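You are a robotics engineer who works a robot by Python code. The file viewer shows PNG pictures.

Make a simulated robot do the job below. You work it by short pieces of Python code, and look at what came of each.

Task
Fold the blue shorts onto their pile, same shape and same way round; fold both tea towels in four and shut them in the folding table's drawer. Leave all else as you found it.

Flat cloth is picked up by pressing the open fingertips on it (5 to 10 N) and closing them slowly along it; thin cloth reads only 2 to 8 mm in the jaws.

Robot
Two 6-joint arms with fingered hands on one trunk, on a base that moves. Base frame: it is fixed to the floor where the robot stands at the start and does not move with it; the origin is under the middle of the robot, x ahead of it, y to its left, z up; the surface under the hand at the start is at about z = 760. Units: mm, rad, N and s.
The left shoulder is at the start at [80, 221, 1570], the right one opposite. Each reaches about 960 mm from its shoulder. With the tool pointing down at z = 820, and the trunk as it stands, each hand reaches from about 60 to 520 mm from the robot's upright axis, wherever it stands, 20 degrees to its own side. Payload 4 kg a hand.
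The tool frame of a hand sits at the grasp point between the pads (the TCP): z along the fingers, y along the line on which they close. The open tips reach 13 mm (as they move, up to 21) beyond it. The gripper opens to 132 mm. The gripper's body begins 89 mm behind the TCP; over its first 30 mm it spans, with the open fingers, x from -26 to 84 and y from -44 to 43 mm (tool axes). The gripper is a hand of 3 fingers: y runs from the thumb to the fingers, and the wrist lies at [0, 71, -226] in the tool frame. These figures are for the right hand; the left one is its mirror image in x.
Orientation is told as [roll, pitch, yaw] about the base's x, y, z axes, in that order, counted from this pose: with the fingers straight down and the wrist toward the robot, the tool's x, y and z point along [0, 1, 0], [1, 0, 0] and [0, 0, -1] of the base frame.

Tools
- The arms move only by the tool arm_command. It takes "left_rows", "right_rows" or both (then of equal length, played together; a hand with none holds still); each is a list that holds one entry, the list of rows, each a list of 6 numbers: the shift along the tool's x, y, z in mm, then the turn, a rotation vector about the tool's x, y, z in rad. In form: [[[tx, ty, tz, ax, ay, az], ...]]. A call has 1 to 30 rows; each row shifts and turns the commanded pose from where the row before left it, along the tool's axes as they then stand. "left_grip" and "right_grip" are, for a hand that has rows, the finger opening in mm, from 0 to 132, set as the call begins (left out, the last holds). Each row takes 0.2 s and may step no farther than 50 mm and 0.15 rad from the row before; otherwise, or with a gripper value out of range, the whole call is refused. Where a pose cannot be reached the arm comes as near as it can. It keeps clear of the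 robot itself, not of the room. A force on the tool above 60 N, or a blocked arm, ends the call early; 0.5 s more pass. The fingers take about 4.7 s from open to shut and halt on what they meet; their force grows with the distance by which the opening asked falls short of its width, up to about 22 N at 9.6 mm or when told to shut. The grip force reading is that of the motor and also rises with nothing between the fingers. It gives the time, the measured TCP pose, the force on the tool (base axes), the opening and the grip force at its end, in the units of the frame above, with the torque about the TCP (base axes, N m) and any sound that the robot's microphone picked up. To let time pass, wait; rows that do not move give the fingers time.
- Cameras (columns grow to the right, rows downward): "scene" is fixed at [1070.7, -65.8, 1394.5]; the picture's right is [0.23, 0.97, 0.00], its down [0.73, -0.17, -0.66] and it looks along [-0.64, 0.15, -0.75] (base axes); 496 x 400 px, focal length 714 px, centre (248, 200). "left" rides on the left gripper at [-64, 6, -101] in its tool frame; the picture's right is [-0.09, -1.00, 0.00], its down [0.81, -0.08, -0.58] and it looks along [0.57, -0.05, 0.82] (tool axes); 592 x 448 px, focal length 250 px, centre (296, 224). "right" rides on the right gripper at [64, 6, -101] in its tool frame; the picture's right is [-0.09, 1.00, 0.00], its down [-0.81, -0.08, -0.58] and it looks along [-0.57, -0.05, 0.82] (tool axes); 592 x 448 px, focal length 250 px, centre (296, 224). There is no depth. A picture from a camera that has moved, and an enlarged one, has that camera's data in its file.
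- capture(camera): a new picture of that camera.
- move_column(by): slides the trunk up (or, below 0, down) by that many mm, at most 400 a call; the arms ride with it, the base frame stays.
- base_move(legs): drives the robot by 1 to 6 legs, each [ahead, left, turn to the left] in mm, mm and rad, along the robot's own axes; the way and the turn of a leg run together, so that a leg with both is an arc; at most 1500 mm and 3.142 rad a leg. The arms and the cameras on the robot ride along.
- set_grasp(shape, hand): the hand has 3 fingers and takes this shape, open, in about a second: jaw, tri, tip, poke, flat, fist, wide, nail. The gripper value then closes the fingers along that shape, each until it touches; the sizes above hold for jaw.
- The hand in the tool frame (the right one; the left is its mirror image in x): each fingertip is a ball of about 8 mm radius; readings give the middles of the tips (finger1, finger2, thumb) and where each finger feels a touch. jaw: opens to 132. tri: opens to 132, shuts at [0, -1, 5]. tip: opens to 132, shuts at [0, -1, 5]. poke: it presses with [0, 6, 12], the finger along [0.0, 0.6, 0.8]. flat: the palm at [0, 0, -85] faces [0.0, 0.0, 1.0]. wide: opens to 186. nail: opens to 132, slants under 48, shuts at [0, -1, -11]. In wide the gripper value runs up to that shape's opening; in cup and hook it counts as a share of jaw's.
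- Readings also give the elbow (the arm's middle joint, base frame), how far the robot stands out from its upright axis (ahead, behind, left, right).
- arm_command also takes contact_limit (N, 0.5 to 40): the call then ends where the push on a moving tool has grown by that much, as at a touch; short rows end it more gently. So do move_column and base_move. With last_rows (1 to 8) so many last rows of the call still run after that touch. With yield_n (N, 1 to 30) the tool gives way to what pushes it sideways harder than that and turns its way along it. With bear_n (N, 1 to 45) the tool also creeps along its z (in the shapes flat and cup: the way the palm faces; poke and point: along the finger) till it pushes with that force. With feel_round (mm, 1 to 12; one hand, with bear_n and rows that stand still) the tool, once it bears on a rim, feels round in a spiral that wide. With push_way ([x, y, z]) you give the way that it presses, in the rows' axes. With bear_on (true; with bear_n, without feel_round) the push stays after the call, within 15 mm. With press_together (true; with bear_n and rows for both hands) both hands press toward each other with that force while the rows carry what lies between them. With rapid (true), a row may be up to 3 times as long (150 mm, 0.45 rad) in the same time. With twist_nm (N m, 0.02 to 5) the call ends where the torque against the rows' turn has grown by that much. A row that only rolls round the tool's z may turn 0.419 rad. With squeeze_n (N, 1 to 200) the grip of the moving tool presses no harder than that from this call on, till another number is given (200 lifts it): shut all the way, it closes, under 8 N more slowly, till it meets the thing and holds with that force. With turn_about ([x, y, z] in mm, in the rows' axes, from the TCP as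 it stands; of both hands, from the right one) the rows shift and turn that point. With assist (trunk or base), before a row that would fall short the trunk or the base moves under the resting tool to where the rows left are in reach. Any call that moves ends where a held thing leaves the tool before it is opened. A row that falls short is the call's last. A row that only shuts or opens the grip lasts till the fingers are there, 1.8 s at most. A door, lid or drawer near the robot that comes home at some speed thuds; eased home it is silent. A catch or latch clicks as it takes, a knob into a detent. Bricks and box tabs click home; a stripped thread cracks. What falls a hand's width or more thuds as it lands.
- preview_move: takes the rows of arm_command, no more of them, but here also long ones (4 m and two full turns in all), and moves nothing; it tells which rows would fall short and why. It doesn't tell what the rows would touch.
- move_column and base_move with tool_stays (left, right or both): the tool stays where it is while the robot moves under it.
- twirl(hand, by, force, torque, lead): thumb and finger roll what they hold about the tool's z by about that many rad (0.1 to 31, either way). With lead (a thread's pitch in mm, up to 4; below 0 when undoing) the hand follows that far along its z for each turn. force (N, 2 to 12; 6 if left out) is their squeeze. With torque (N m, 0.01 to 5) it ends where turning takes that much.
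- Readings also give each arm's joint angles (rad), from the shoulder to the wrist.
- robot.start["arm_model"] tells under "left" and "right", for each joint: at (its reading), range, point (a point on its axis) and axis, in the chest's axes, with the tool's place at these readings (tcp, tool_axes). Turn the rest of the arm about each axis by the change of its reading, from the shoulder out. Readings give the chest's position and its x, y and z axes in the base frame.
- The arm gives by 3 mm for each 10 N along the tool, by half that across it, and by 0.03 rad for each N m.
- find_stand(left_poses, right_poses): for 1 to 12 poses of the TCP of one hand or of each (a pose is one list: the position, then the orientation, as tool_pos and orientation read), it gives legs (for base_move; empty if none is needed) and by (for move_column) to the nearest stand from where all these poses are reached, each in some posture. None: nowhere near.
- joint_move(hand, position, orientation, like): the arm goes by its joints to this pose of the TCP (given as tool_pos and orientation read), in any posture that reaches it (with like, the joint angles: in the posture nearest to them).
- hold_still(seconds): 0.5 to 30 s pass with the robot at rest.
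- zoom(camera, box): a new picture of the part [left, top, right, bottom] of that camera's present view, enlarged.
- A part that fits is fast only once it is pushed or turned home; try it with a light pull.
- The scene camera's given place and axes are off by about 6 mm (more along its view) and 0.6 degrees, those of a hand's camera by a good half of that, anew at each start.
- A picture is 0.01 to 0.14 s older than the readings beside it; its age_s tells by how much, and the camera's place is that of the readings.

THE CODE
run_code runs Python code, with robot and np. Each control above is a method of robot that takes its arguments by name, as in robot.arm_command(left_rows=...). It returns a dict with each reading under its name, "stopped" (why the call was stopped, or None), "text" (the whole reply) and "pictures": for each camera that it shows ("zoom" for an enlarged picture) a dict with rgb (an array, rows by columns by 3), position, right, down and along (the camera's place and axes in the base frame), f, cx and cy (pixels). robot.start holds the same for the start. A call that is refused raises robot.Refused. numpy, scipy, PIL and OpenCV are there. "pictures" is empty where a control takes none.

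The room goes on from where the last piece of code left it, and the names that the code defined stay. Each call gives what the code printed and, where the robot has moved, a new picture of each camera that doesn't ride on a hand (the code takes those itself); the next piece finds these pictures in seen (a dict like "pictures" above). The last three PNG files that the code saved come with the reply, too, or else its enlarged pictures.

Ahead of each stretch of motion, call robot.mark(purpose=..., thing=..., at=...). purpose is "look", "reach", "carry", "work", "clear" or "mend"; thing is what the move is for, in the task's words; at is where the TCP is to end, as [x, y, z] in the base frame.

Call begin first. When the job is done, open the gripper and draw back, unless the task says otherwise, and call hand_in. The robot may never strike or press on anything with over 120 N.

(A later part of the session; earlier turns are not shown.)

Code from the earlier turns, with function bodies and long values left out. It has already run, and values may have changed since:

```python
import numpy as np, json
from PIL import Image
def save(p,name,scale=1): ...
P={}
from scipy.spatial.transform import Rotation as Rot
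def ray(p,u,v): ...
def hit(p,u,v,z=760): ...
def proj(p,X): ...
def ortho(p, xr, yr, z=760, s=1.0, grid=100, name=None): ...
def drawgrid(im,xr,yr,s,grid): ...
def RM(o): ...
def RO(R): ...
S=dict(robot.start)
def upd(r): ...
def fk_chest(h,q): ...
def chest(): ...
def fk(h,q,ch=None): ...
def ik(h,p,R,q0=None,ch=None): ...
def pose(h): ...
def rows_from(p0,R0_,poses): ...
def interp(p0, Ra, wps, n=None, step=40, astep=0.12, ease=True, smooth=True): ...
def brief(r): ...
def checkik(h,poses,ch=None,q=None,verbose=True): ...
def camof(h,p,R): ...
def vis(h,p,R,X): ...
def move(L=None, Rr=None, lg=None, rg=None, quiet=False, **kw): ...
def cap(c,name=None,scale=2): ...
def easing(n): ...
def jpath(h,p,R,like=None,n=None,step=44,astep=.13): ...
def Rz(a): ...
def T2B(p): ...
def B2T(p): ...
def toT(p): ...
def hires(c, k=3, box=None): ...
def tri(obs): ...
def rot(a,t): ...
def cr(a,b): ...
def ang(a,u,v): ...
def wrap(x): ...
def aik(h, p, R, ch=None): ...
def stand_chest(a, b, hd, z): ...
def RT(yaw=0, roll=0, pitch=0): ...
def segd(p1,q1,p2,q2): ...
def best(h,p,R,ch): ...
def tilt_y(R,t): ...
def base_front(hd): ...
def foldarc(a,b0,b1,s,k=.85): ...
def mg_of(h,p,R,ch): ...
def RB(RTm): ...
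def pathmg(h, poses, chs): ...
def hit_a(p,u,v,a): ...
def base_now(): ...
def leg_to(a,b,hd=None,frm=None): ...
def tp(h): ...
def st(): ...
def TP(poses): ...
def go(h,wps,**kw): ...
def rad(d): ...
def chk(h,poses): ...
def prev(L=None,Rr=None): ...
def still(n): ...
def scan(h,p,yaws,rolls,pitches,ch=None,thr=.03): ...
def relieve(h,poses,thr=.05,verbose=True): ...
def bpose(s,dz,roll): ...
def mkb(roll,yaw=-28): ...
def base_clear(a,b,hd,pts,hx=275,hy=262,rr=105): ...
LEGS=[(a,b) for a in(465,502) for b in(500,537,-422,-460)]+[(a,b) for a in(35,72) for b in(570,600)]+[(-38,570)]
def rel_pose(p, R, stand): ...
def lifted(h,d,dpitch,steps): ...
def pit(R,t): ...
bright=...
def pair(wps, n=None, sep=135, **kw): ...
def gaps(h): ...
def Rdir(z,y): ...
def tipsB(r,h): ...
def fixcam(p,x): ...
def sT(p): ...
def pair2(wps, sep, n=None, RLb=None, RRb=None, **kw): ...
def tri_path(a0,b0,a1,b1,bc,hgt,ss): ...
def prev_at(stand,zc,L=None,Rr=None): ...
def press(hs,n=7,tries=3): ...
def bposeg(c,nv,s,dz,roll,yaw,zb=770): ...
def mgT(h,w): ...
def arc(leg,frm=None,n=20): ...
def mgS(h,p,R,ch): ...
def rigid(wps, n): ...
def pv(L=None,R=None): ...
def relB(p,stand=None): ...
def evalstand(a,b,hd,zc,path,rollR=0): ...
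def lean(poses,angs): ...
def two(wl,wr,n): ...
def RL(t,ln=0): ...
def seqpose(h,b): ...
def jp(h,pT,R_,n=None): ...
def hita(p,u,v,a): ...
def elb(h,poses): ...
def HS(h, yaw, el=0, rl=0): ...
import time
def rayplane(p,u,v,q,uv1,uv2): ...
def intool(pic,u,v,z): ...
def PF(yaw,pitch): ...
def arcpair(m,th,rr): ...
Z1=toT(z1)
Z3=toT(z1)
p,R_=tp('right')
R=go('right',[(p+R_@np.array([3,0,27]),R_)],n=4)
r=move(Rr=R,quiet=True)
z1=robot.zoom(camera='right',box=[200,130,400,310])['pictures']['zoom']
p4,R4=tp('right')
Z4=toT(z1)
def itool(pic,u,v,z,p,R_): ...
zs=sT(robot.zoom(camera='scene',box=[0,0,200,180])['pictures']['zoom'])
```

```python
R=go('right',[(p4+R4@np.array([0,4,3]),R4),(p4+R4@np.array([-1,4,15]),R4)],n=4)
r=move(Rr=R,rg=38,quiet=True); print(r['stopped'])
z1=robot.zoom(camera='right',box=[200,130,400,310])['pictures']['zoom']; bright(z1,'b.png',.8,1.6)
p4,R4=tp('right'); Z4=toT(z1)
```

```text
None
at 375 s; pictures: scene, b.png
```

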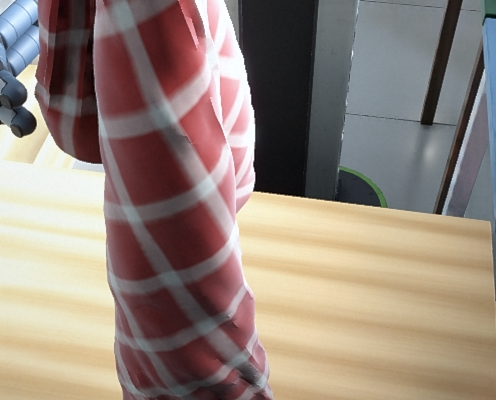

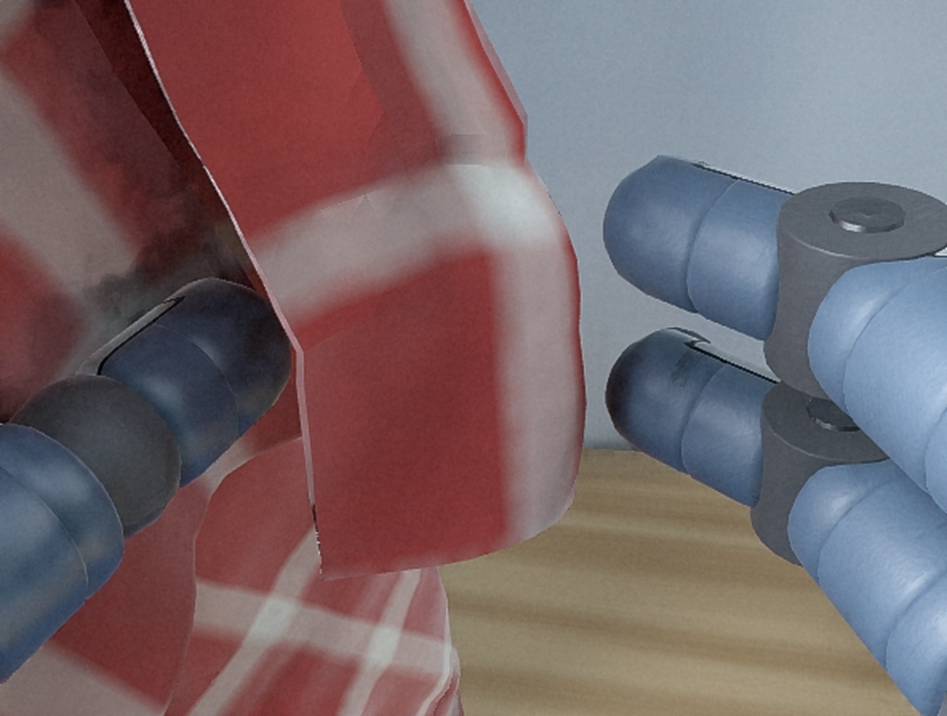

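```python
R=TP([(p4+R4@np.array([0,0,-1.5*min(i+1,3)]),R4) for i in range(9)])
r=move(Rr=R,rg=0,quiet=True); print(r['stopped'],gaps('right'),S['right_fingertips'],S['right_opening'])
z1=robot.zoom(camera='right',box=[200,130,400,310])['pictures']['zoom']; bright(z1,'b.png',.8,1.6); st()
```

```text
None [2.5, 3.1] [[12.5, 4.8, 6.7], [-12.7, 5.3, 6.2], [0.1, -8.8, 4.9]] 0.0
base T 106 235 0.1 chest z 1584.0
  left T [ 724.5  269.8 1417.9] rpy deg [ -0.2 -88.4  10. ] open 0.0 F [2.3, 0.7, 2.1] q [-0.62, 0.326, 0.0, 2.189, -0.578, -1.799, 0.443]
  right T [ 705.5  203.5 1123.5] rpy deg [ 89.7   0.  -76.6] open 0.0 F [-2.2, -2.2, -0.4] q [-0.211, -0.134, 0.0, 1.576, 1.714, -0.728, -0.192]
at 377 s; pictures: scene, b.png
```

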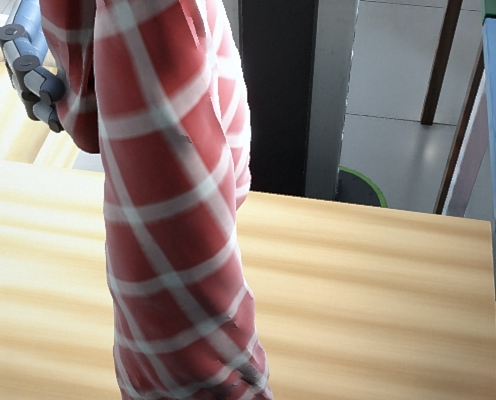

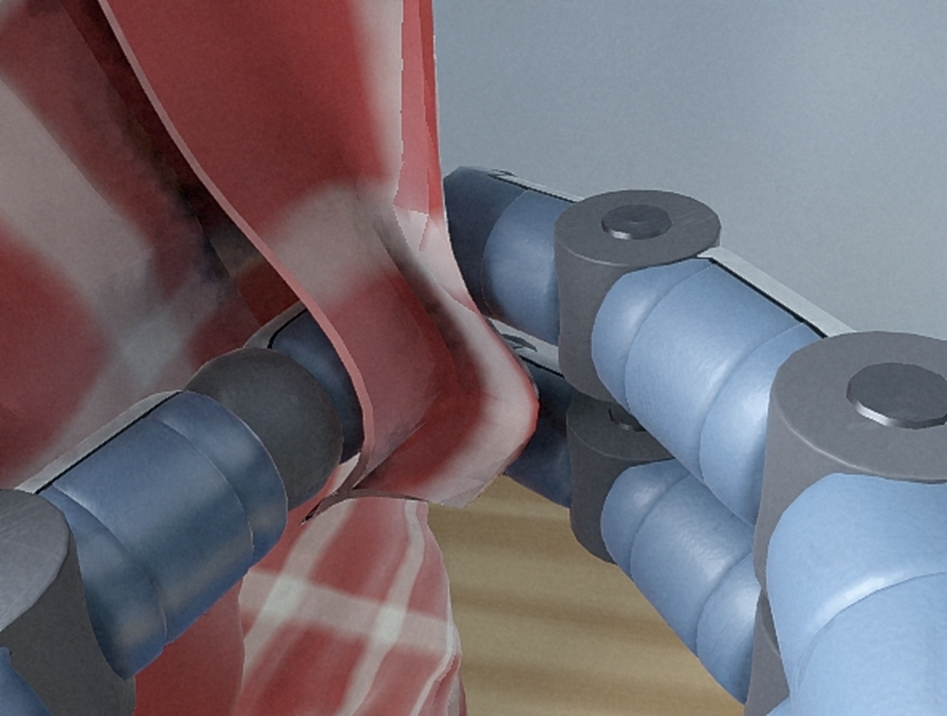

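```python
c=195
k1=arcpair([690,222,1280],rad(48),292); k2=arcpair([650,205,1295],rad(20),292); k3=arcpair([610,c,1300],0,298)
L=go('left',[(k1[0],PF(rad(2),-1.5)),(k2[0],PF(rad(-6),-1.42)),(k3[0],PF(rad(-10),-1.35))],n=16)
R=go('right',[(k1[1],HS('right',rad(13),rad(-4),rad(-32))),(k2[1],HS('right',rad(12),rad(-8),rad(-64))),(k3[1],PF(rad(10),-1.35))],n=16)
print(HS('right',rad(12),rad(-8),rad(-64))[:,0].round(2))
chk('left',L);chk('right',R); t=pv(L,R); print(t,[round(float(np.linalg.norm(a[0]-b[0]))) for a,b in zip(L,R)])
```

```text
[-0.13  0.89  0.43]
left 16 rows, min margin 0.03 max joint step 0.04
right 16 rows, min margin 0.0 max joint step 0.15
right hand would fall short: row 16 (row 16: joint 3 at its end (1 is at the shoulder); short by 5.0 mm and 0.017 rad; no clear posture reaches the la [301, 298, 295, 294, 293, 292, 291, 291, 291, 291, 291, 291, 293, 295, 297, 298]
at 378 s; pictures: scene
```

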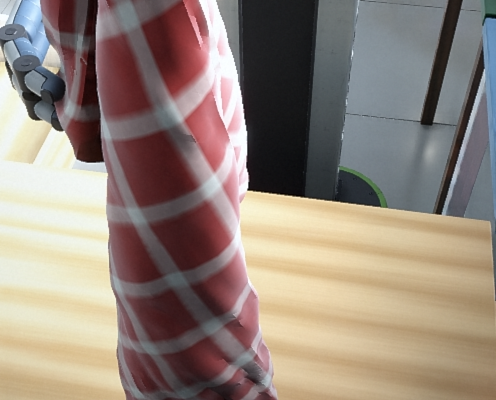

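```python
k1=arcpair([695,222,1278],rad(48),292); k2=arcpair([665,205,1285],rad(20),292); k3=arcpair([635,c,1285],0,298)
L=go('left',[(k1[0],PF(rad(2),-1.55)),(k2[0],PF(rad(-6),-1.55)),(k3[0],PF(rad(-10),-1.55))],n=16)
R=go('right',[(k1[1],HS('right',rad(13),0,rad(-32))),(k2[1],HS('right',rad(12),0,rad(-64))),(k3[1],PF(rad(10),-1.55))],n=16)
chk('left',L);chk('right',R); t=pv(L,R); print(t); assert t=='ok'
robot.mark(purpose='work',thing='red tea towel',at=[float(x) for x in R[-1][0]])
r=move(L=L,Rr=R,quiet=True); print(r['stopped'],gaps('left'),gaps('right')); st()
time.sleep(1.5)
P['r53']=cap('right'); P['l53']=cap('left'); P['s53']=cap('scene'); bright(P['r53'],'a.png',.8,1.4); bright(P['l53'],'c.png',.8,1.4); bright(P['s53'],'b.png',.9,2)
```

```text
left 16 rows, min margin 0.14 max joint step 0.05
right 16 rows, min margin 0.13 max joint step 0.14
ok
None [-1.8, -1.7] [-0.7, -1.9]
base T 106 235 0.1 chest z 1584.0
  left T [ 635.3  344.4 1284.8] rpy deg [ 12.5 -89.2 -22.1] open 0.0 F [3.6, -0.5, 2.6] q [-0.321, -0.297, 0.0, 2.41, -0.124, -1.264, 0.136]
  right T [ 633.3   45.9 1284.5] rpy deg [ -1.7 -89.   11.5] open 0.0 F [-1.9, -1.2, -1.2] q [0.035, -0.339, 0.0, 2.443, 0.162, -1.264, -0.185]
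at 383 s; pictures: scene, a.png, c.png, b.png
```

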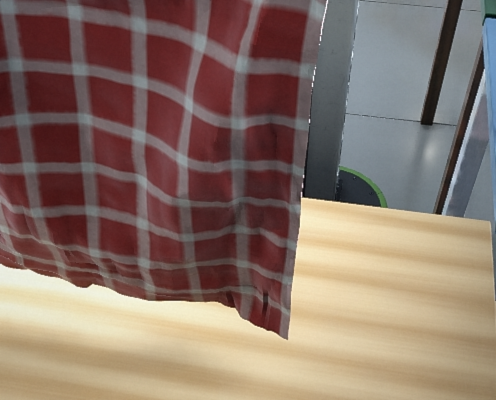

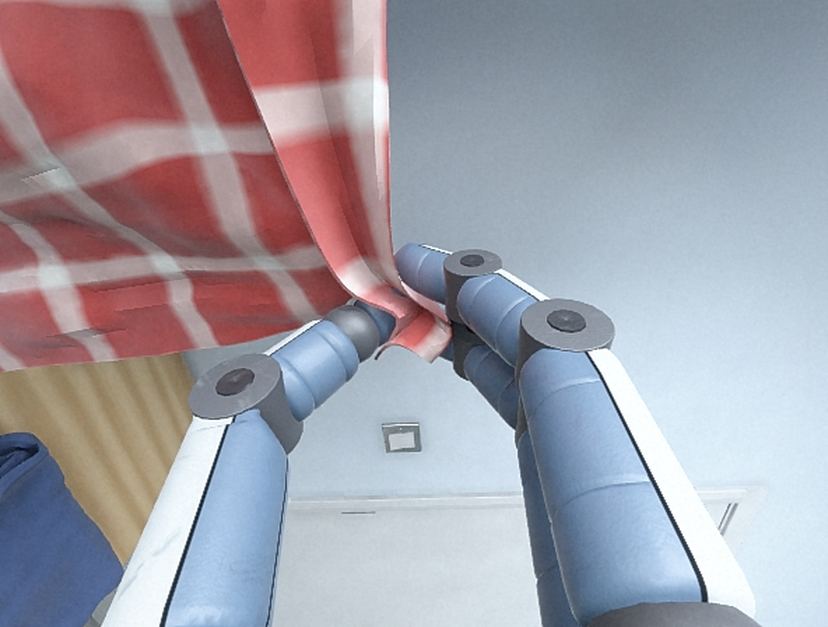

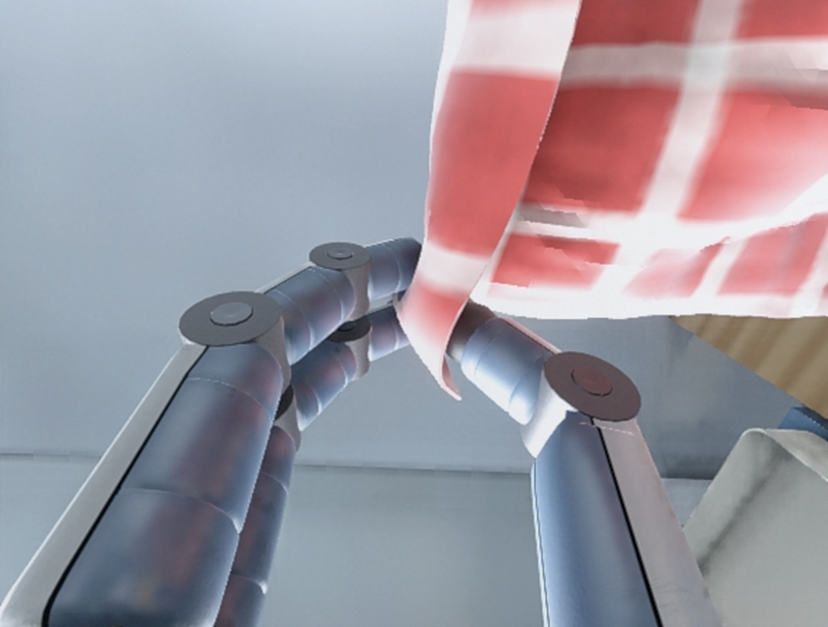

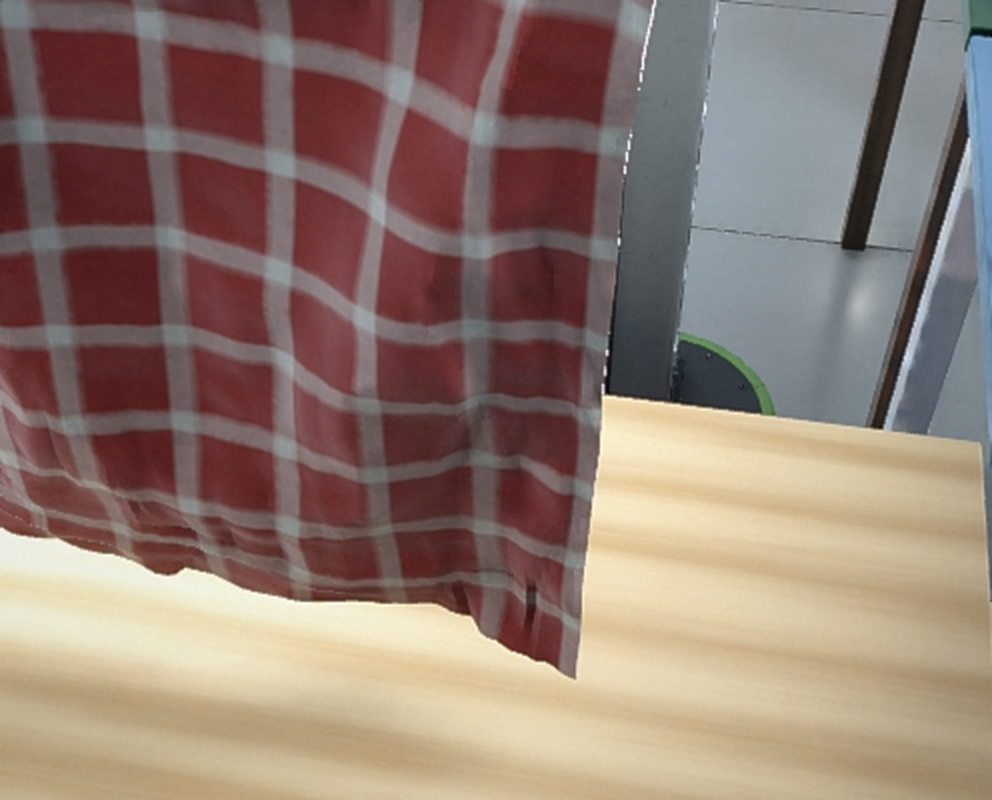

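```python
ps=sT(P['s53'])
pts=[(632,22),(612,138),(604,248),(597,335),(590,412),(585,490),(575,563),(568,625),(576,678)]
for a in(640,660,680,700):
    X=np.array([hita(ps,u/2,v/2,a) for u,v in pts]); print(a,X[:,2].round(),X[-1].round(),np.diff(X[:,2]).round())
pr=toT(P['r53']); pl=toT(P['l53'])
print([hit(pl,828/1.4,318/1.4,z).round() for z in(800,850,900)],[hit(pr,0,371/1.4,z).round() for z in(800,850,900)])
for u,v in[(0,528),(175,574),(300,600),(440,604),(576,678)]: print([hit(ps,u/2,v/2,z).round() for z in(790,810)])
```

```text
640 [1157. 1113. 1066. 1022.  979.  930.  877.  826.  779.] [640. 340. 779.] [-44. -47. -43. -43. -49. -53. -51. -47.]
660 [1170. 1129. 1084. 1043. 1002.  955.  905.  857.  813.] [660. 342. 813.] [-41. -45. -41. -41. -47. -50. -48. -44.]
680 [1183. 1144. 1102. 1064. 1025.  981.  934.  888.  847.] [680. 344. 847.] [-39. -42. -38. -39. -44. -47. -45. -42.]
700 [1196. 1160. 1120. 1084. 1048. 1007.  962.  919.  880.] [700. 346. 880.] [-36. -40. -36. -36. -41. -44. -43. -39.]
[array([868., 432., 800.]), array([833., 419., 850.]), array([798., 405., 900.])] [array([834., -93., 800.]), array([803., -74., 850.]), array([771., -55., 900.])]
[array([609.,  27., 790.]), array([622.,  38., 810.])]
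[array([621., 128., 790.]), array([634., 136., 810.])]
[array([626., 196., 790.]), array([638., 202., 810.])]
[array([616., 267., 790.]), array([629., 270., 810.])]
[array([647., 341., 790.]), array([658., 342., 810.])]
at 383 s; pictures: none, as the robot has not moved
```

```python
def pairW(W,c,sep,n,yaw=10,**kw):
    L=go('left',[([a,c+sep/2,z],PF(rad(-yaw),t)) for a,z,t in W],n=n,**kw); R=go('right',[([a,c-sep/2,z],PF(rad(yaw),t)) for a,z,t in W],n=n,**kw); return L,R
W=[(572,1262,-1.64),(590,1228,-1.58),(700,1135,-1.32),(790,1056,-1.12),(846,1004,-1.0)]
L,R=pairW(W,c,300,20); chk('left',L);chk('right',R); t=pv(L,R); print(t); assert t=='ok'
print([mgT(h,([a,c+s*150,z],PF(rad(-s*10),t))) for a,z,t in[(740,890,-.95),(650,810,-.85),(620,790,-.8),(570,792,-.8)] for h,s in(('left',1),('right',-1))])
robot.mark(purpose='work',thing='red tea towel',at=[float(x) for x in R[-1][0]])
r=move(L=L,Rr=R,quiet=True); print(r['stopped'],gaps('left'),gaps('right')); st()
P['r54']=cap('right'); P['l54']=cap('left'); P['s54']=cap('scene'); bright(P['r54'],'a.png',.8,1.4); bright(P['l54'],'c.png',.8,1.4)
ortho(sT(P['s54']),(430,760),(-60,480),761,2,50,'b.png')
```

```text
left 20 rows, min margin 0.1 max joint step 0.13
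right 20 rows, min margin 0.07 max joint step 0.13
ok
[0.88, 0.92, 0.78, 0.83, 0.76, 0.81, 0.94, 0.98]
None [-1.8, -1.7] [-0.7, -1.9]
base T 106 235 0.1 chest z 1584.0
  left T [ 844.8  343.5 1002.8] rpy deg [  0.  -56.9 -10.1] open 0.0 F [1.2, -0.5, 1.5] q [-0.169, 0.387, 0.0, 1.107, 0.002, -1.196, -0.009]
  right T [ 846.1   45.3 1004.5] rpy deg [ -0.  -57.4  10.1] open 0.0 F [-1.1, -2.4, 0.4] q [-0.005, 0.361, 0.0, 1.148, 0.054, -1.206, -0.182]
at 389 s; pictures: scene, a.png, c.png, b.png
```

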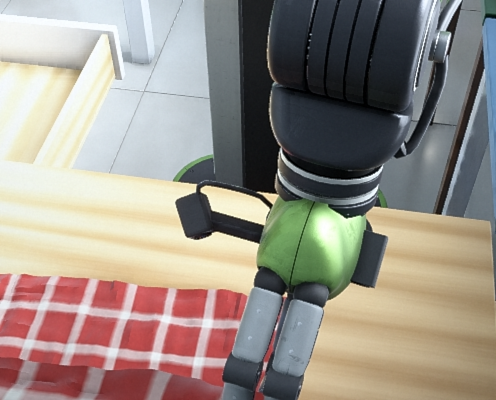

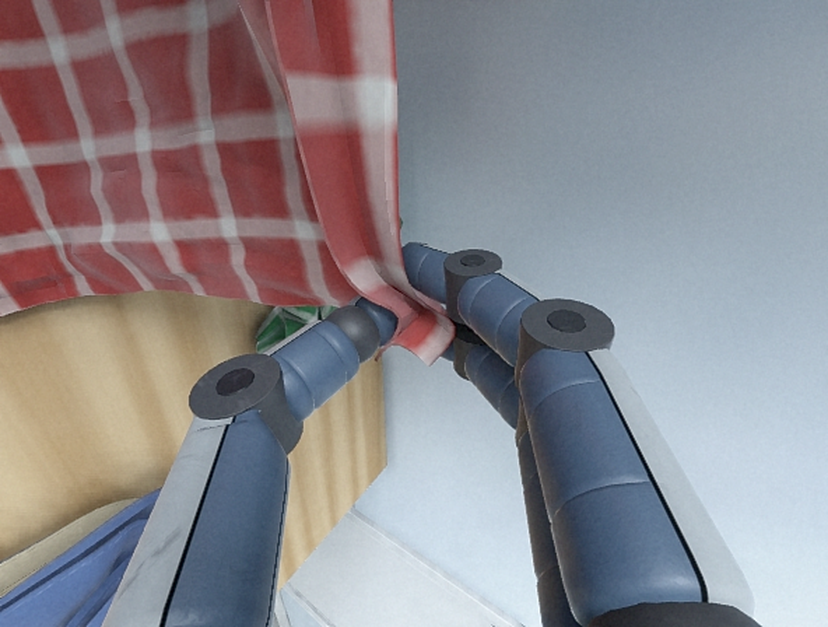

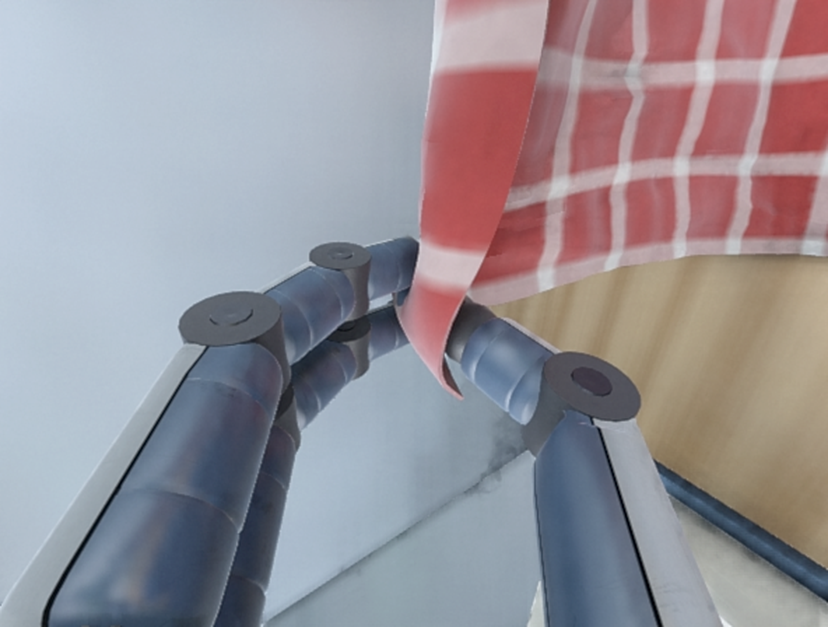

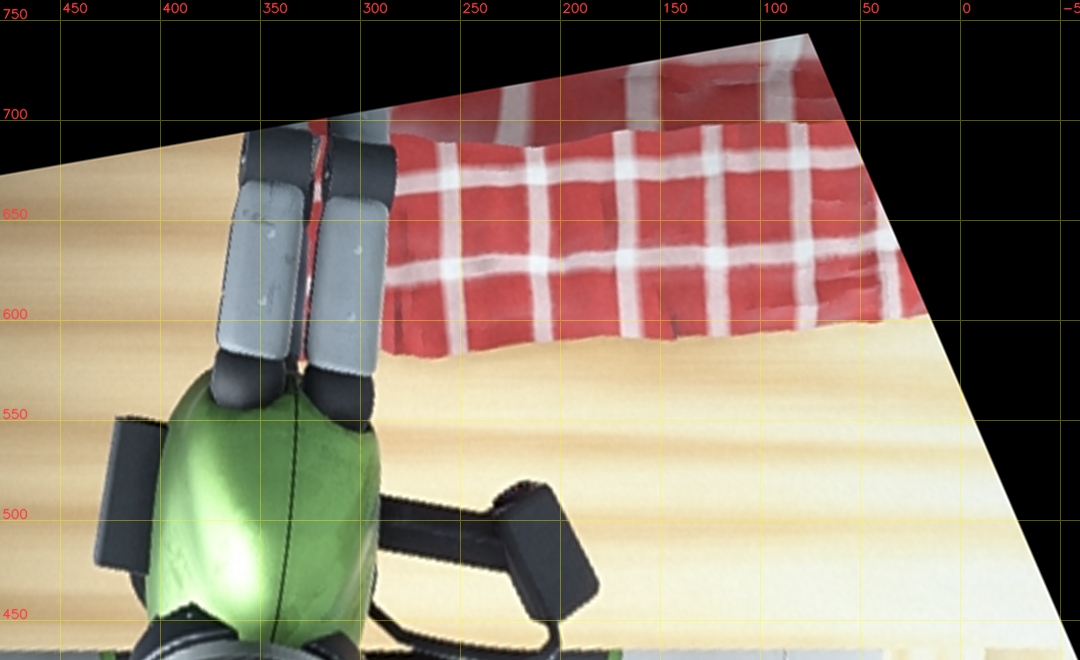

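```python
L=go('left',[([740,334,912],PF(rad(-8),-.95)),([650,326,824],PF(rad(-6),-.88)),([612,322,792],PF(rad(-5),-.85))],n=14)
R=go('right',[([757,34,912],PF(rad(12),-.95)),([680,26,824],PF(rad(13),-.88)),([645,22,792],PF(rad(14),-.85))],n=14)
chk('left',L);chk('right',R); t=pv(L,R); print(t,[round(float(np.linalg.norm(a[0]-b[0]))) for a,b in zip(L,R)]); assert t=='ok'
robot.mark(purpose='work',thing='red tea towel',at=[float(x) for x in R[-1][0]])
r=move(L=L,Rr=R,quiet=True); print(r['stopped'],gaps('left'),gaps('right')); st()
P['r55']=cap('right'); P['l55']=cap('left'); P['s55']=hires('scene',2); bright(P['r55'],'a.png',.8,1.4); bright(P['l55'],'c.png',.8,1.4)
bright(P['s55'],'b.png',.9,1)
```

```text
left 14 rows, min margin 0.78 max joint step 0.04
right 14 rows, min margin 0.73 max joint step 0.04
ok [298, 299, 299, 300, 300, 300, 301, 301, 301, 301, 301, 302, 302, 302]
None [-1.8, -1.7] [-0.9, -1.2]
base T 106 235 0.1 chest z 1584.1
  left T [612.6 321.3 791.8] rpy deg [ -0.5 -48.8  -4.7] open 0.0 F [1.9, -0.6, 1.5] q [-0.387, 0.061, 0.0, 0.935, -0.054, -0.846, 0.332]
  right T [645.4  21.5 792.2] rpy deg [  0.2 -48.8  13.6] open 0.0 F [-1.4, -1.6, 0.3] q [0.07, 0.098, 0.0, 0.89, 0.066, -0.841, -0.349]
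at 393 s; pictures: scene, a.png, c.png, b.png
```

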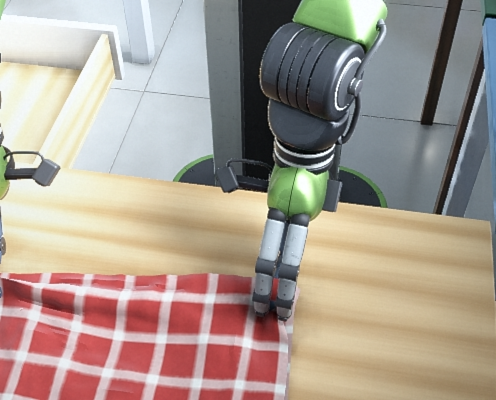

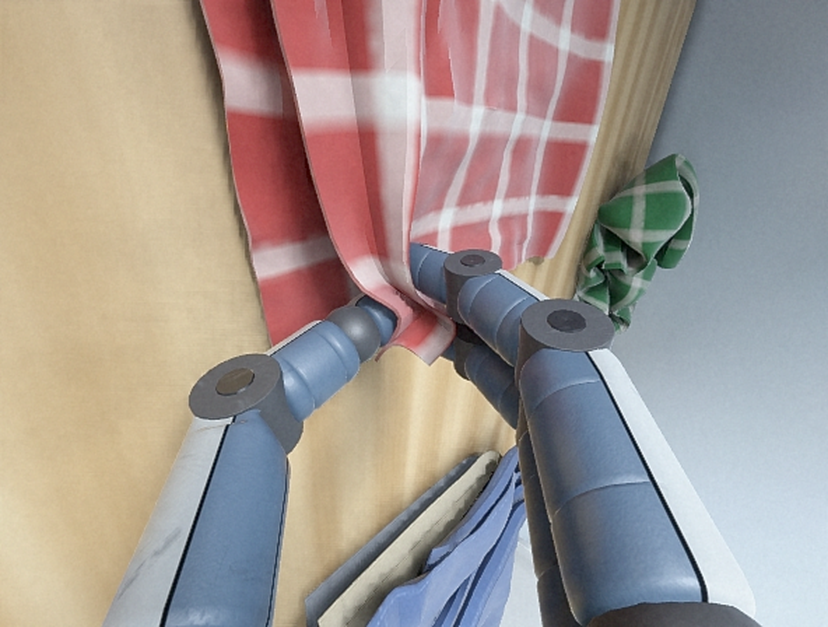

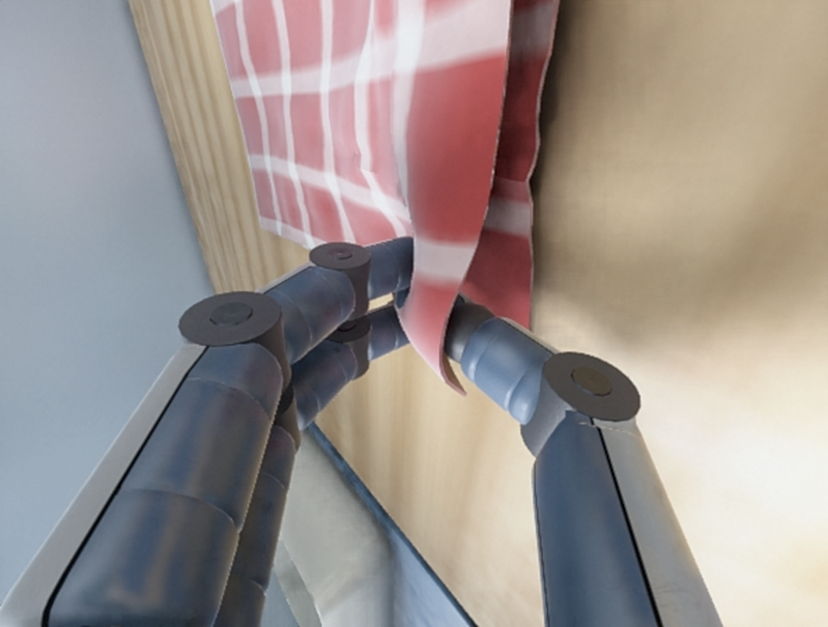

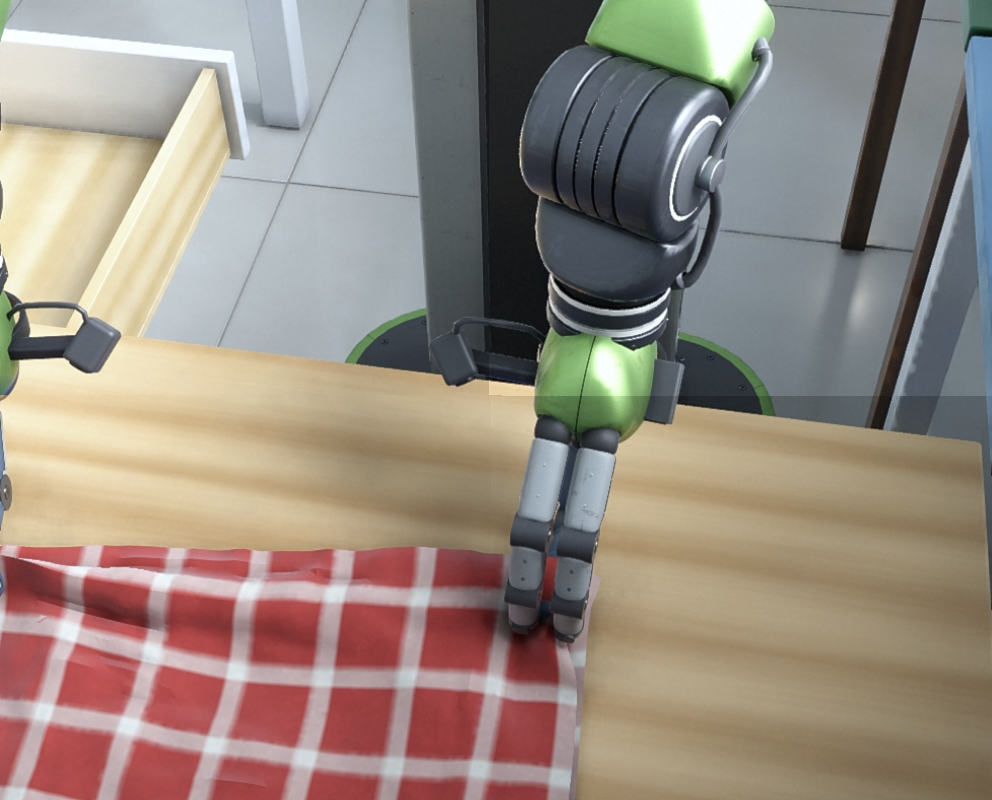

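```python
def colclear(a,b,hd):
    # column corners against the table edge and the open drawer
    cs=[np.array([a,b])+Rz(hd)[:2,:2]@np.array(x) for x in[(-60,125),(-60,0),(-60,-125),(-155,-125),(-250,-125),(-250,125)]]
    out=[]
    for x,y in cs: out+= [434-x, max(y+10,50-x)]
    return min(out)
res=[]
for a in range(200,380,20):
  for b in range(140,300,20):
    for hd in range(-70,1,10):
      cl=base_clear(a,b,rad(hd),LEGS)
      if cl<50 or colclear(a,b,rad(hd))<45: continue
      for zc in(1450,1500,1540):
        ch=stand_chest(a,b,rad(hd),zc); Q=RT(rad(-86.5))
        m=min(mgS('left',[815,186,775],Q,ch),mgS('right',[625,174,775],Q,ch))
        Q2=Rz(rad(-86.5))@pit(RT(0),-.3)
        m2=min(mgS('left',[815,186,900],Q2,ch),mgS('right',[625,174,900],Q2,ch))
        res.append((min(m,m2+.1),m,m2,a,b,hd,zc,round(cl)))
res.sort(reverse=True)
for r in res[:14]: print(np.round(r,2))
```

```text
[ 4.40e-01  4.40e-01  3.50e-01  3.20e+02  1.40e+02 -5.00e+01  1.54e+03
  8.10e+01]
[ 4.20e-01  4.50e-01  3.20e-01  3.20e+02  1.60e+02 -5.00e+01  1.54e+03
  6.80e+01]
[ 4.00e-01  4.50e-01  3.00e-01  3.00e+02  1.40e+02 -4.00e+01  1.54e+03
  1.20e+02]
[ 4.0e-01  4.5e-01  3.0e-01  3.0e+02  1.4e+02 -6.0e+01  1.5e+03  7.1e+01]
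[ 4.00e-01  4.30e-01  3.00e-01  3.20e+02  1.40e+02 -4.00e+01  1.54e+03
  1.07e+02]
[ 4.00e-01  4.20e-01  3.00e-01  3.40e+02  1.40e+02 -4.00e+01  1.54e+03
  9.40e+01]
[ 3.90e-01  4.80e-01  2.90e-01  2.60e+02  1.40e+02 -3.00e+01  1.54e+03
  1.36e+02]
[ 3.90e-01  4.50e-01  2.90e-01  2.60e+02  1.40e+02 -2.00e+01  1.54e+03
  1.34e+02]
[ 3.90e-01  4.20e-01  2.90e-01  3.20e+02  1.80e+02 -5.00e+01  1.54e+03
  5.50e+01]
[ 3.80e-01  4.70e-01  2.80e-01  2.80e+02  1.40e+02 -3.00e+01  1.54e+03
  1.42e+02]
[ 3.80e-01  4.30e-01  2.80e-01  2.80e+02  1.60e+02 -4.00e+01  1.54e+03
  1.17e+02]
[ 3.80e-01  3.80e-01  2.90e-01  3.00e+02  1.80e+02 -5.00e+01  1.54e+03
  7.00e+01]
[ 3.80e-01  3.80e-01  2.80e-01  2.40e+02  1.60e+02 -3.00e+01  1.54e+03
  1.09e+02]
[ 3.70e-01  5.10e-01  2.70e-01  2.80e+02  1.40e+02 -2.00e+01  1.54e+03
  1.40e+02]
at 393 s; pictures: none, as the robot has not moved
```

```python
stand2=(265,170,rad(-35)); lg=leg_to(*stand2); A=arc(lg,n=6)
print(lg,[round(base_clear(a,b,h,LEGS)) for a,b,h in A],[round(colclear(a,b,h)) for a,b,h in A])
PLm=(np.array([745,245,985.]),PF(rad(-42),-.75)); PRm=(np.array([590,95,985.]),PF(rad(-35),-.6))
for a,b,h in A:
    ch=stand_chest(a,b,h,1584); sr=aik('right',*PRm,ch)[0]
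    print(mgS('left',*PLm,ch),mgS('right',*PRm,ch),relB(sr[2],(a,b,h)).round())
```

```text
[174.41350274686909, -14.680683772398963, -0.6127442586766545] [73, 61, 53, 49, 59, 85, 121] [120, 123, 124, 124, 121, 118, 112]
0.51 0.26 [ 102. -213. 1208.]
0.45 0.26 [  99. -211. 1208.]
0.41 0.27 [  98. -209. 1208.]
0.4 0.27 [  97. -206. 1208.]
0.41 0.27 [  97. -201. 1208.]
0.43 0.28 [  97. -195. 1209.]
0.46 0.28 [  96. -188. 1209.]
at 393 s; pictures: none, as the robot has not moved
```

```python
def rel_seq(h,da,Pm,n2=14):
    p,R_=tp(h); o=interp(p,R_,[(p+[da,0,-1],R_)],n=2)+[(p+[da,0,-1],R_)]*2
    o+=interp(p+[da,0,-1],R_,[(p+[da-42,0,2],R_),(p+[da-55,0,50],R_),((p+Pm[0])/2+[-40,0,50],Rot.from_matrix(np.array([R_,Pm[1]])).mean().as_matrix()),Pm],n=n2)
    return TP(o)
L=rel_seq('left',-6,PLm,16); R=rel_seq('right',-11,PRm,16)
chk('left',L);chk('right',R); t=pv(L,R); print(t); assert t=='ok'
robot.mark(purpose='clear',thing='red tea towel',at=[float(x) for x in R[-1][0]])
r=move(L=L,Rr=R,lg=28,rg=28,quiet=True); print(r['stopped']); st()
P['r56']=hires('right',2); P['l56']=hires('left',2); P['s56']=cap('scene')
ims=[ortho(toT(P[k]),(520,920),(-70,420),764,1.3,50) for k in ['l56','r56']]
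Image.fromarray(np.hstack(ims)).save('o1.png')
```

```text
left 20 rows, min margin 0.51 max joint step 0.16
right 20 rows, min margin 0.26 max joint step 0.17
ok
None
base T 106 235 0.1 chest z 1584.0
  left T [744.8 244.8 985. ] rpy deg [ -0.1 -43.  -41.8] open 28.2 F [1.4, -1.4, 1.5] q [-0.291, 0.337, 0.0, 1.216, 0.023, -1.504, -0.442]
  right T [589.9  95.2 984.2] rpy deg [ -0.3 -34.5 -34.3] open 26.5 F [0.2, -0.7, -0.6] q [-0.335, -0.045, 0.0, 1.737, 0.075, -1.751, 0.949]
at 397 s; pictures: scene, o1.png
```

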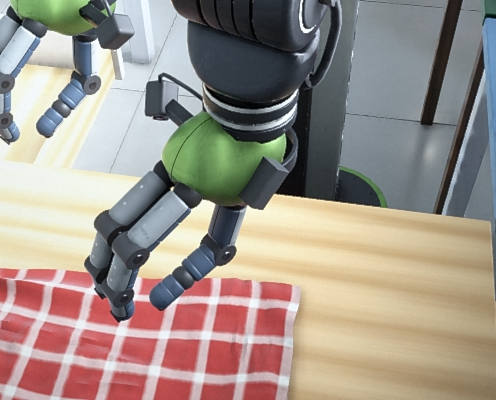

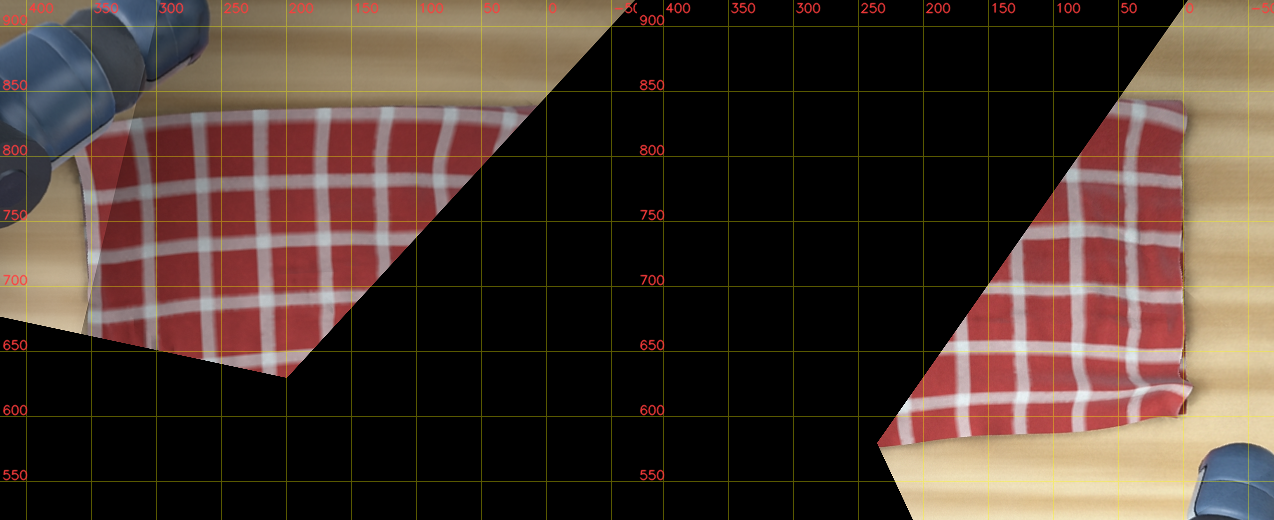

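```python
robot.mark(purpose='reach',thing='red tea towel',at=[float(x) for x in T2B([615,176,775])])
r=upd(robot.base_move(legs=[lg],tool_stays='both')); print(r['stopped']); st()
r=upd(robot.move_column(by=-84)); print(r['stopped']); st()
Q=RT(rad(-89.5))
L=go('left',[([795,190,850],PF(rad(-78),-.2)),([803,178,800],Q)],n=11); R=go('right',[([610,165,850],PF(rad(-76),-.16)),([615,176,800],Q)],n=11)
chk('left',L);chk('right',R); t=pv(L,R); print(t)
```

```text
None
base T 252 188 -30.1 chest z 1584.0
  left T [746.  249.9 984.9] rpy deg [  0.1 -42.8 -41.6] open 28.2 F [1.0, -1.6, 1.3] q [0.454, -0.38, 0.0, 1.995, 0.028, -1.574, -0.651]
  right T [591.9  99.5 984.7] rpy deg [ -0.6 -34.5 -33.8] open 26.5 F [-1.7, -1.7, 0.3] q [-1.047, -0.016, 0.0, 1.703, 0.082, -1.737, 1.127]
None
base T 252 188 -30.1 chest z 1499.6
  left T [746.6 249.5 902. ] rpy deg [  0.1 -42.8 -41.6] open 28.2 F [1.2, -1.4, 1.8] q [0.452, -0.38, 0.0, 2.0, 0.028, -1.578, -0.649]
  right T [592.3  99.1 901.2] rpy deg [ -0.6 -34.5 -33.8] open 26.5 F [-1.3, -1.6, 0.4] q [-1.047, -0.016, 0.0, 1.707, 0.084, -1.74, 1.126]
left 11 rows, min margin 0.16 max joint step 0.13
right 11 rows, min margin 0.27 max joint step 0.1
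ok
at 404 s; pictures: scene
```

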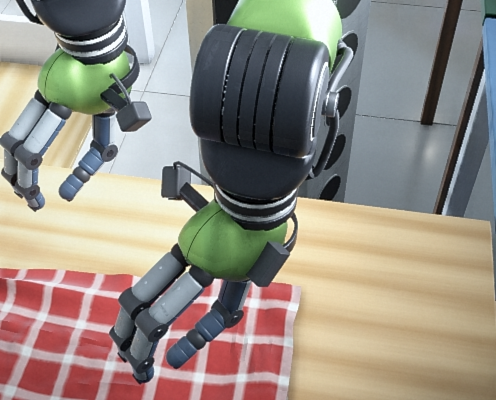

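```python
r=move(L=L,Rr=R,lg=48,rg=48,quiet=True); print(r['stopped']); st()
P['r57']=cap('right'); P['l57']=cap('left')
ims=[ortho(toT(P[k]),(520,920),(-70,420),764,1.3,50) for k in ['l57','r57']]
Image.fromarray(np.hstack(ims)).save('o1.png')
```

```text
None
base T 252 188 -30.1 chest z 1500.0
  left T [802.6 177.  798.5] rpy deg [  0.1  -0.1 -89.3] open 47.4 F [0.0, 0.1, 0.6] q [-0.023, 0.195, 0.0, 1.148, -0.583, -1.728, -0.986]
  right T [615.1 175.8 799.3] rpy deg [  0.1   0.  -89.4] open 46.9 F [-0.1, 0.0, -0.3] q [-0.888, 0.19, 0.0, 1.155, 0.712, -1.173, 1.689]
at 407 s; pictures: scene, o1.png
```

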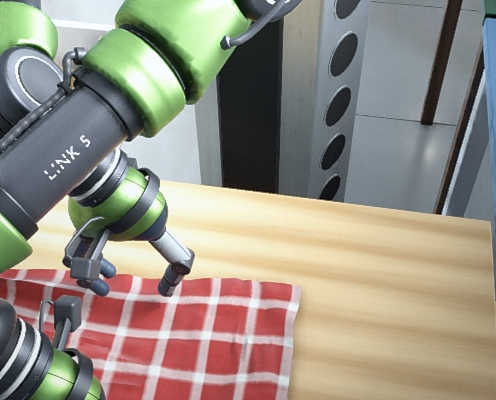

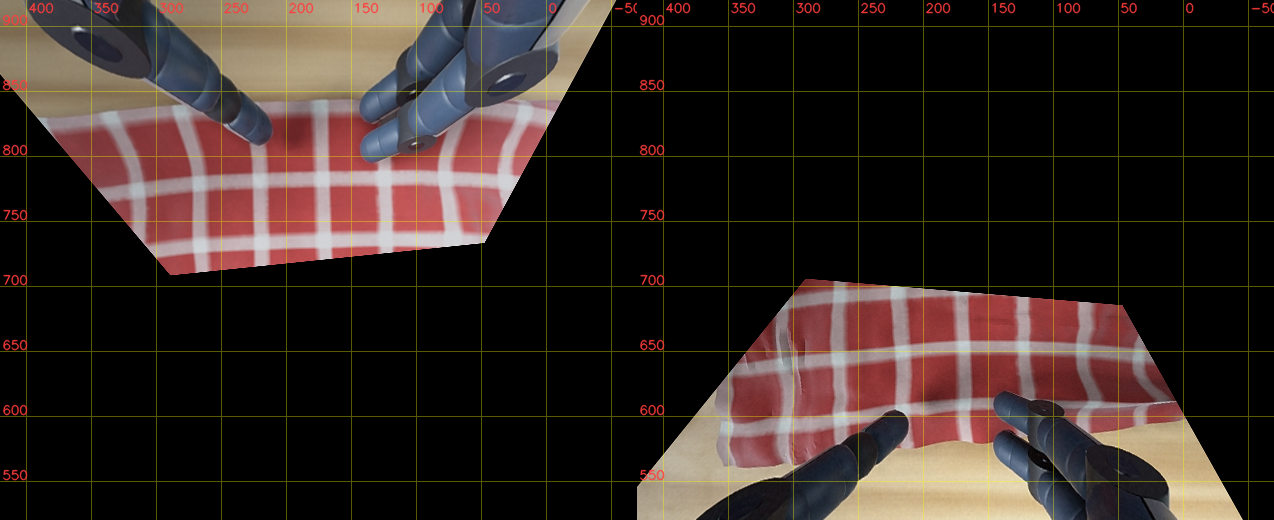

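```python
F0={h:S[h+'_contact_force'][2] for h in('left','right')}
L=go('left',[([803,178,779],Q)],n=3); R=go('right',[([616,176,779],Q)],n=3)
r=move(L=L,Rr=R,quiet=True); press(['left','right'],7); st()
r=upd(robot.arm_command(left_rows=still(10),right_rows=still(10),left_grip=0,right_grip=0,bear_n=7)); print(r['stopped'],gaps('left'),gaps('right'),S['left_opening'],S['right_opening'])
P['r58']=cap('right'); P['l58']=cap('left'); bright(P['r58'],'a.png',.8,1.4); bright(P['l58'],'c.png',.8,1.4)
```

```text
base T 252 188 -30.1 chest z 1500.1
  left T [803.1 177.6 775.7] rpy deg [  0.3  -0.4 -89.9] open 48.3 F [-0.8, 0.4, 7.0] q [-0.019, 0.223, 0.0, 1.038, -0.579, -1.649, -0.949]
  right T [615.5 176.  776.1] rpy deg [ -0.   -0.3 -89.9] open 47.9 F [-1.4, 1.4, 7.9] q [-0.888, 0.225, 0.0, 1.033, 0.733, -1.107, 1.639]
None [3.9, 5.9] [5.8, 5.3] 0.7 1.9
at 416 s; pictures: scene, a.png, c.png
```

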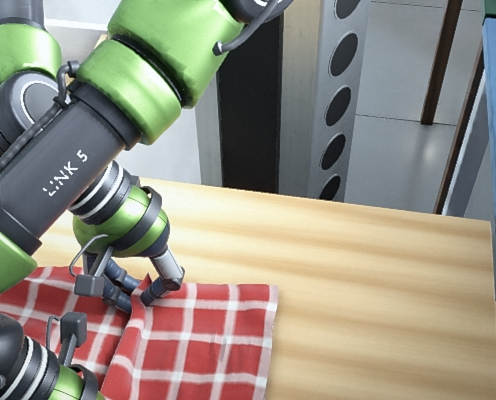

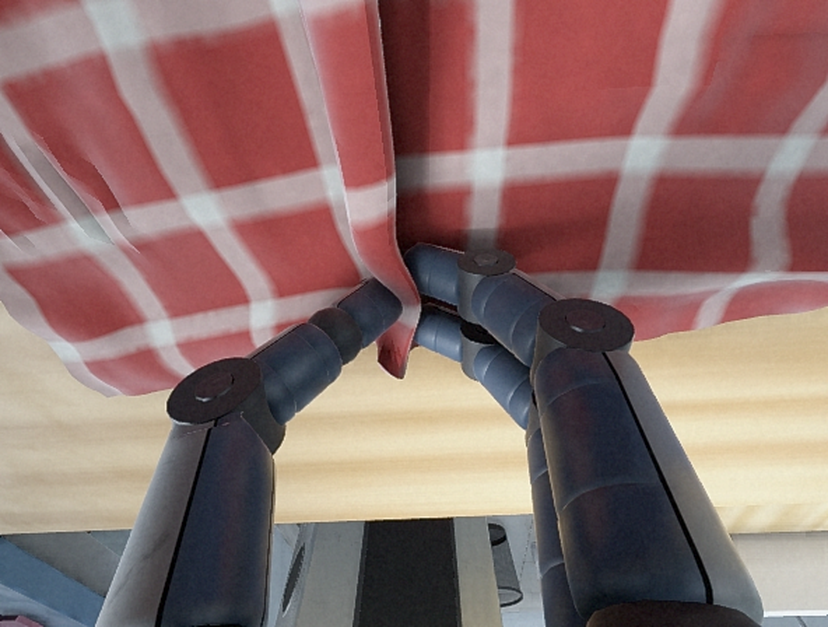

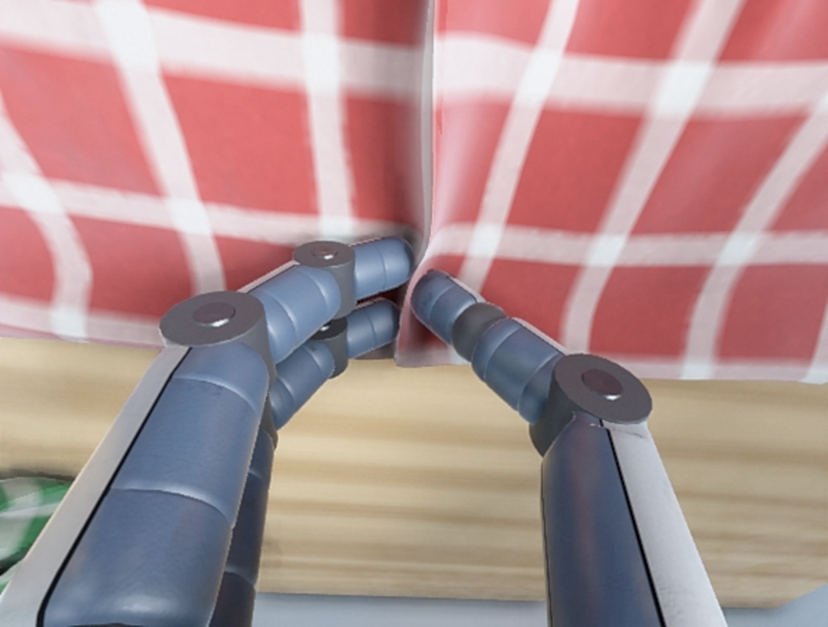

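```python
layD=[(-352,830,-.55),(-300,760,-.65),(-205,674,-.75)]
def evD(a,b,hd,zc,ac=272):
    ch=stand_chest(a,b,hd,zc); m=9; ey=-999
    for bb,z,t in layD:
        for h,s in(('left',94),('right',-94)):
            so=aik(h,np.array([ac+s,bb,z]),PF(rad(-90),t),ch)
            if not so: return -9,0
            m=min(m,so[0][1]); e=relB(so[0][2],(a,b,hd))
            if e[0]<20: ey=max(ey,e[1] if h=='right' else -e[1])
    return m,ey
res=[]
for a in range(60,300,20):
  for b in range(90,280,20):
    for hd in range(-100,-25,10):
      cl=base_clear(a,b,rad(hd),LEGS)
      if cl<50 or colclear(a,b,rad(hd))<45: continue
      for zc in(1400,1450,1500):
        m,ey=evD(a,b,rad(hd),zc)
        if ey<-200: res.append((m,a,b,hd,zc,round(cl),round(colclear(a,b,rad(hd)))))
res.sort(reverse=True)
for hd in(-90,-80,-70,-60,-50,-40):
    for zc in(1500,1450,1400):
        print([tuple(np.round(r,2).tolist()) for r in res if r[3]==hd and r[4]==zc][:2])
```

```text
[(0.42, 180.0, 230.0, -90.0, 1500.0, 57.0, 129.0), (0.41, 160.0, 230.0, -90.0, 1500.0, 65.0, 149.0)]
[(0.27, 60.0, 230.0, -90.0, 1450.0, 65.0, 249.0), (0.26, 80.0, 230.0, -90.0, 1450.0, 65.0, 229.0)]
[(0.12, 60.0, 230.0, -90.0, 1400.0, 65.0, 249.0), (0.12, 80.0, 230.0, -90.0, 1400.0, 65.0, 229.0)]
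[(0.49, 140.0, 250.0, -80.0, 1500.0, 52.0, 181.0), (0.48, 160.0, 250.0, -80.0, 1500.0, 55.0, 161.0)]
[(0.33, 140.0, 250.0, -80.0, 1450.0, 52.0, 181.0), (0.31, 160.0, 250.0, -80.0, 1450.0, 55.0, 161.0)]
[(0.18, 140.0, 250.0, -80.0, 1400.0, 52.0, 181.0), (0.17, 160.0, 250.0, -80.0, 1400.0, 55.0, 161.0)]
[(0.47, 60.0, 210.0, -70.0, 1500.0, 59.0, 234.0), (0.45, 60.0, 190.0, -70.0, 1500.0, 78.0, 214.0)]
[(0.31, 60.0, 210.0, -70.0, 1450.0, 59.0, 234.0), (0.3, 60.0, 190.0, -70.0, 1450.0, 78.0, 214.0)]
[(0.17, 60.0, 210.0, -70.0, 1400.0, 59.0, 234.0), (0.15, 60.0, 190.0, -70.0, 1400.0, 78.0, 214.0)]
[(0.42, 60.0, 190.0, -60.0, 1500.0, 54.0, 189.0), (0.42, 60.0, 110.0, -60.0, 1500.0, 132.0, 128.0)]
[(0.27, 60.0, 190.0, -60.0, 1450.0, 54.0, 189.0), (0.27, 240.0, 110.0, -60.0, 1450.0, 134.0, 109.0)]
[(0.13, 60.0, 190.0, -60.0, 1400.0, 54.0, 189.0), (0.13, 60.0, 130.0, -60.0, 1400.0, 113.0, 129.0)]
[(0.44, 180.0, 90.0, -50.0, 1500.0, 171.0, 66.0), (0.44, 160.0, 90.0, -50.0, 1500.0, 163.0, 66.0)]
[(0.29, 180.0, 110.0, -50.0, 1450.0, 153.0, 86.0), (0.29, 60.0, 90.0, -50.0, 1450.0, 144.0, 124.0)]
[(0.14, 180.0, 110.0, -50.0, 1400.0, 153.0, 86.0), (0.14, 60.0, 90.0, -50.0, 1400.0, 144.0, 124.0)]
[(0.45, 100.0, 90.0, -40.0, 1500.0, 145.0, 76.0), (0.45, 80.0, 90.0, -40.0, 1500.0, 146.0, 96.0)]
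[(0.31, 100.0, 90.0, -40.0, 1450.0, 145.0, 76.0), (0.31, 80.0, 90.0, -40.0, 1450.0, 146.0, 96.0)]
[(0.17, 100.0, 90.0, -40.0, 1400.0, 145.0, 76.0), (0.16, 80.0, 90.0, -40.0, 1400.0, 146.0, 96.0)]
at 416 s; pictures: none, as the robot has not moved
```

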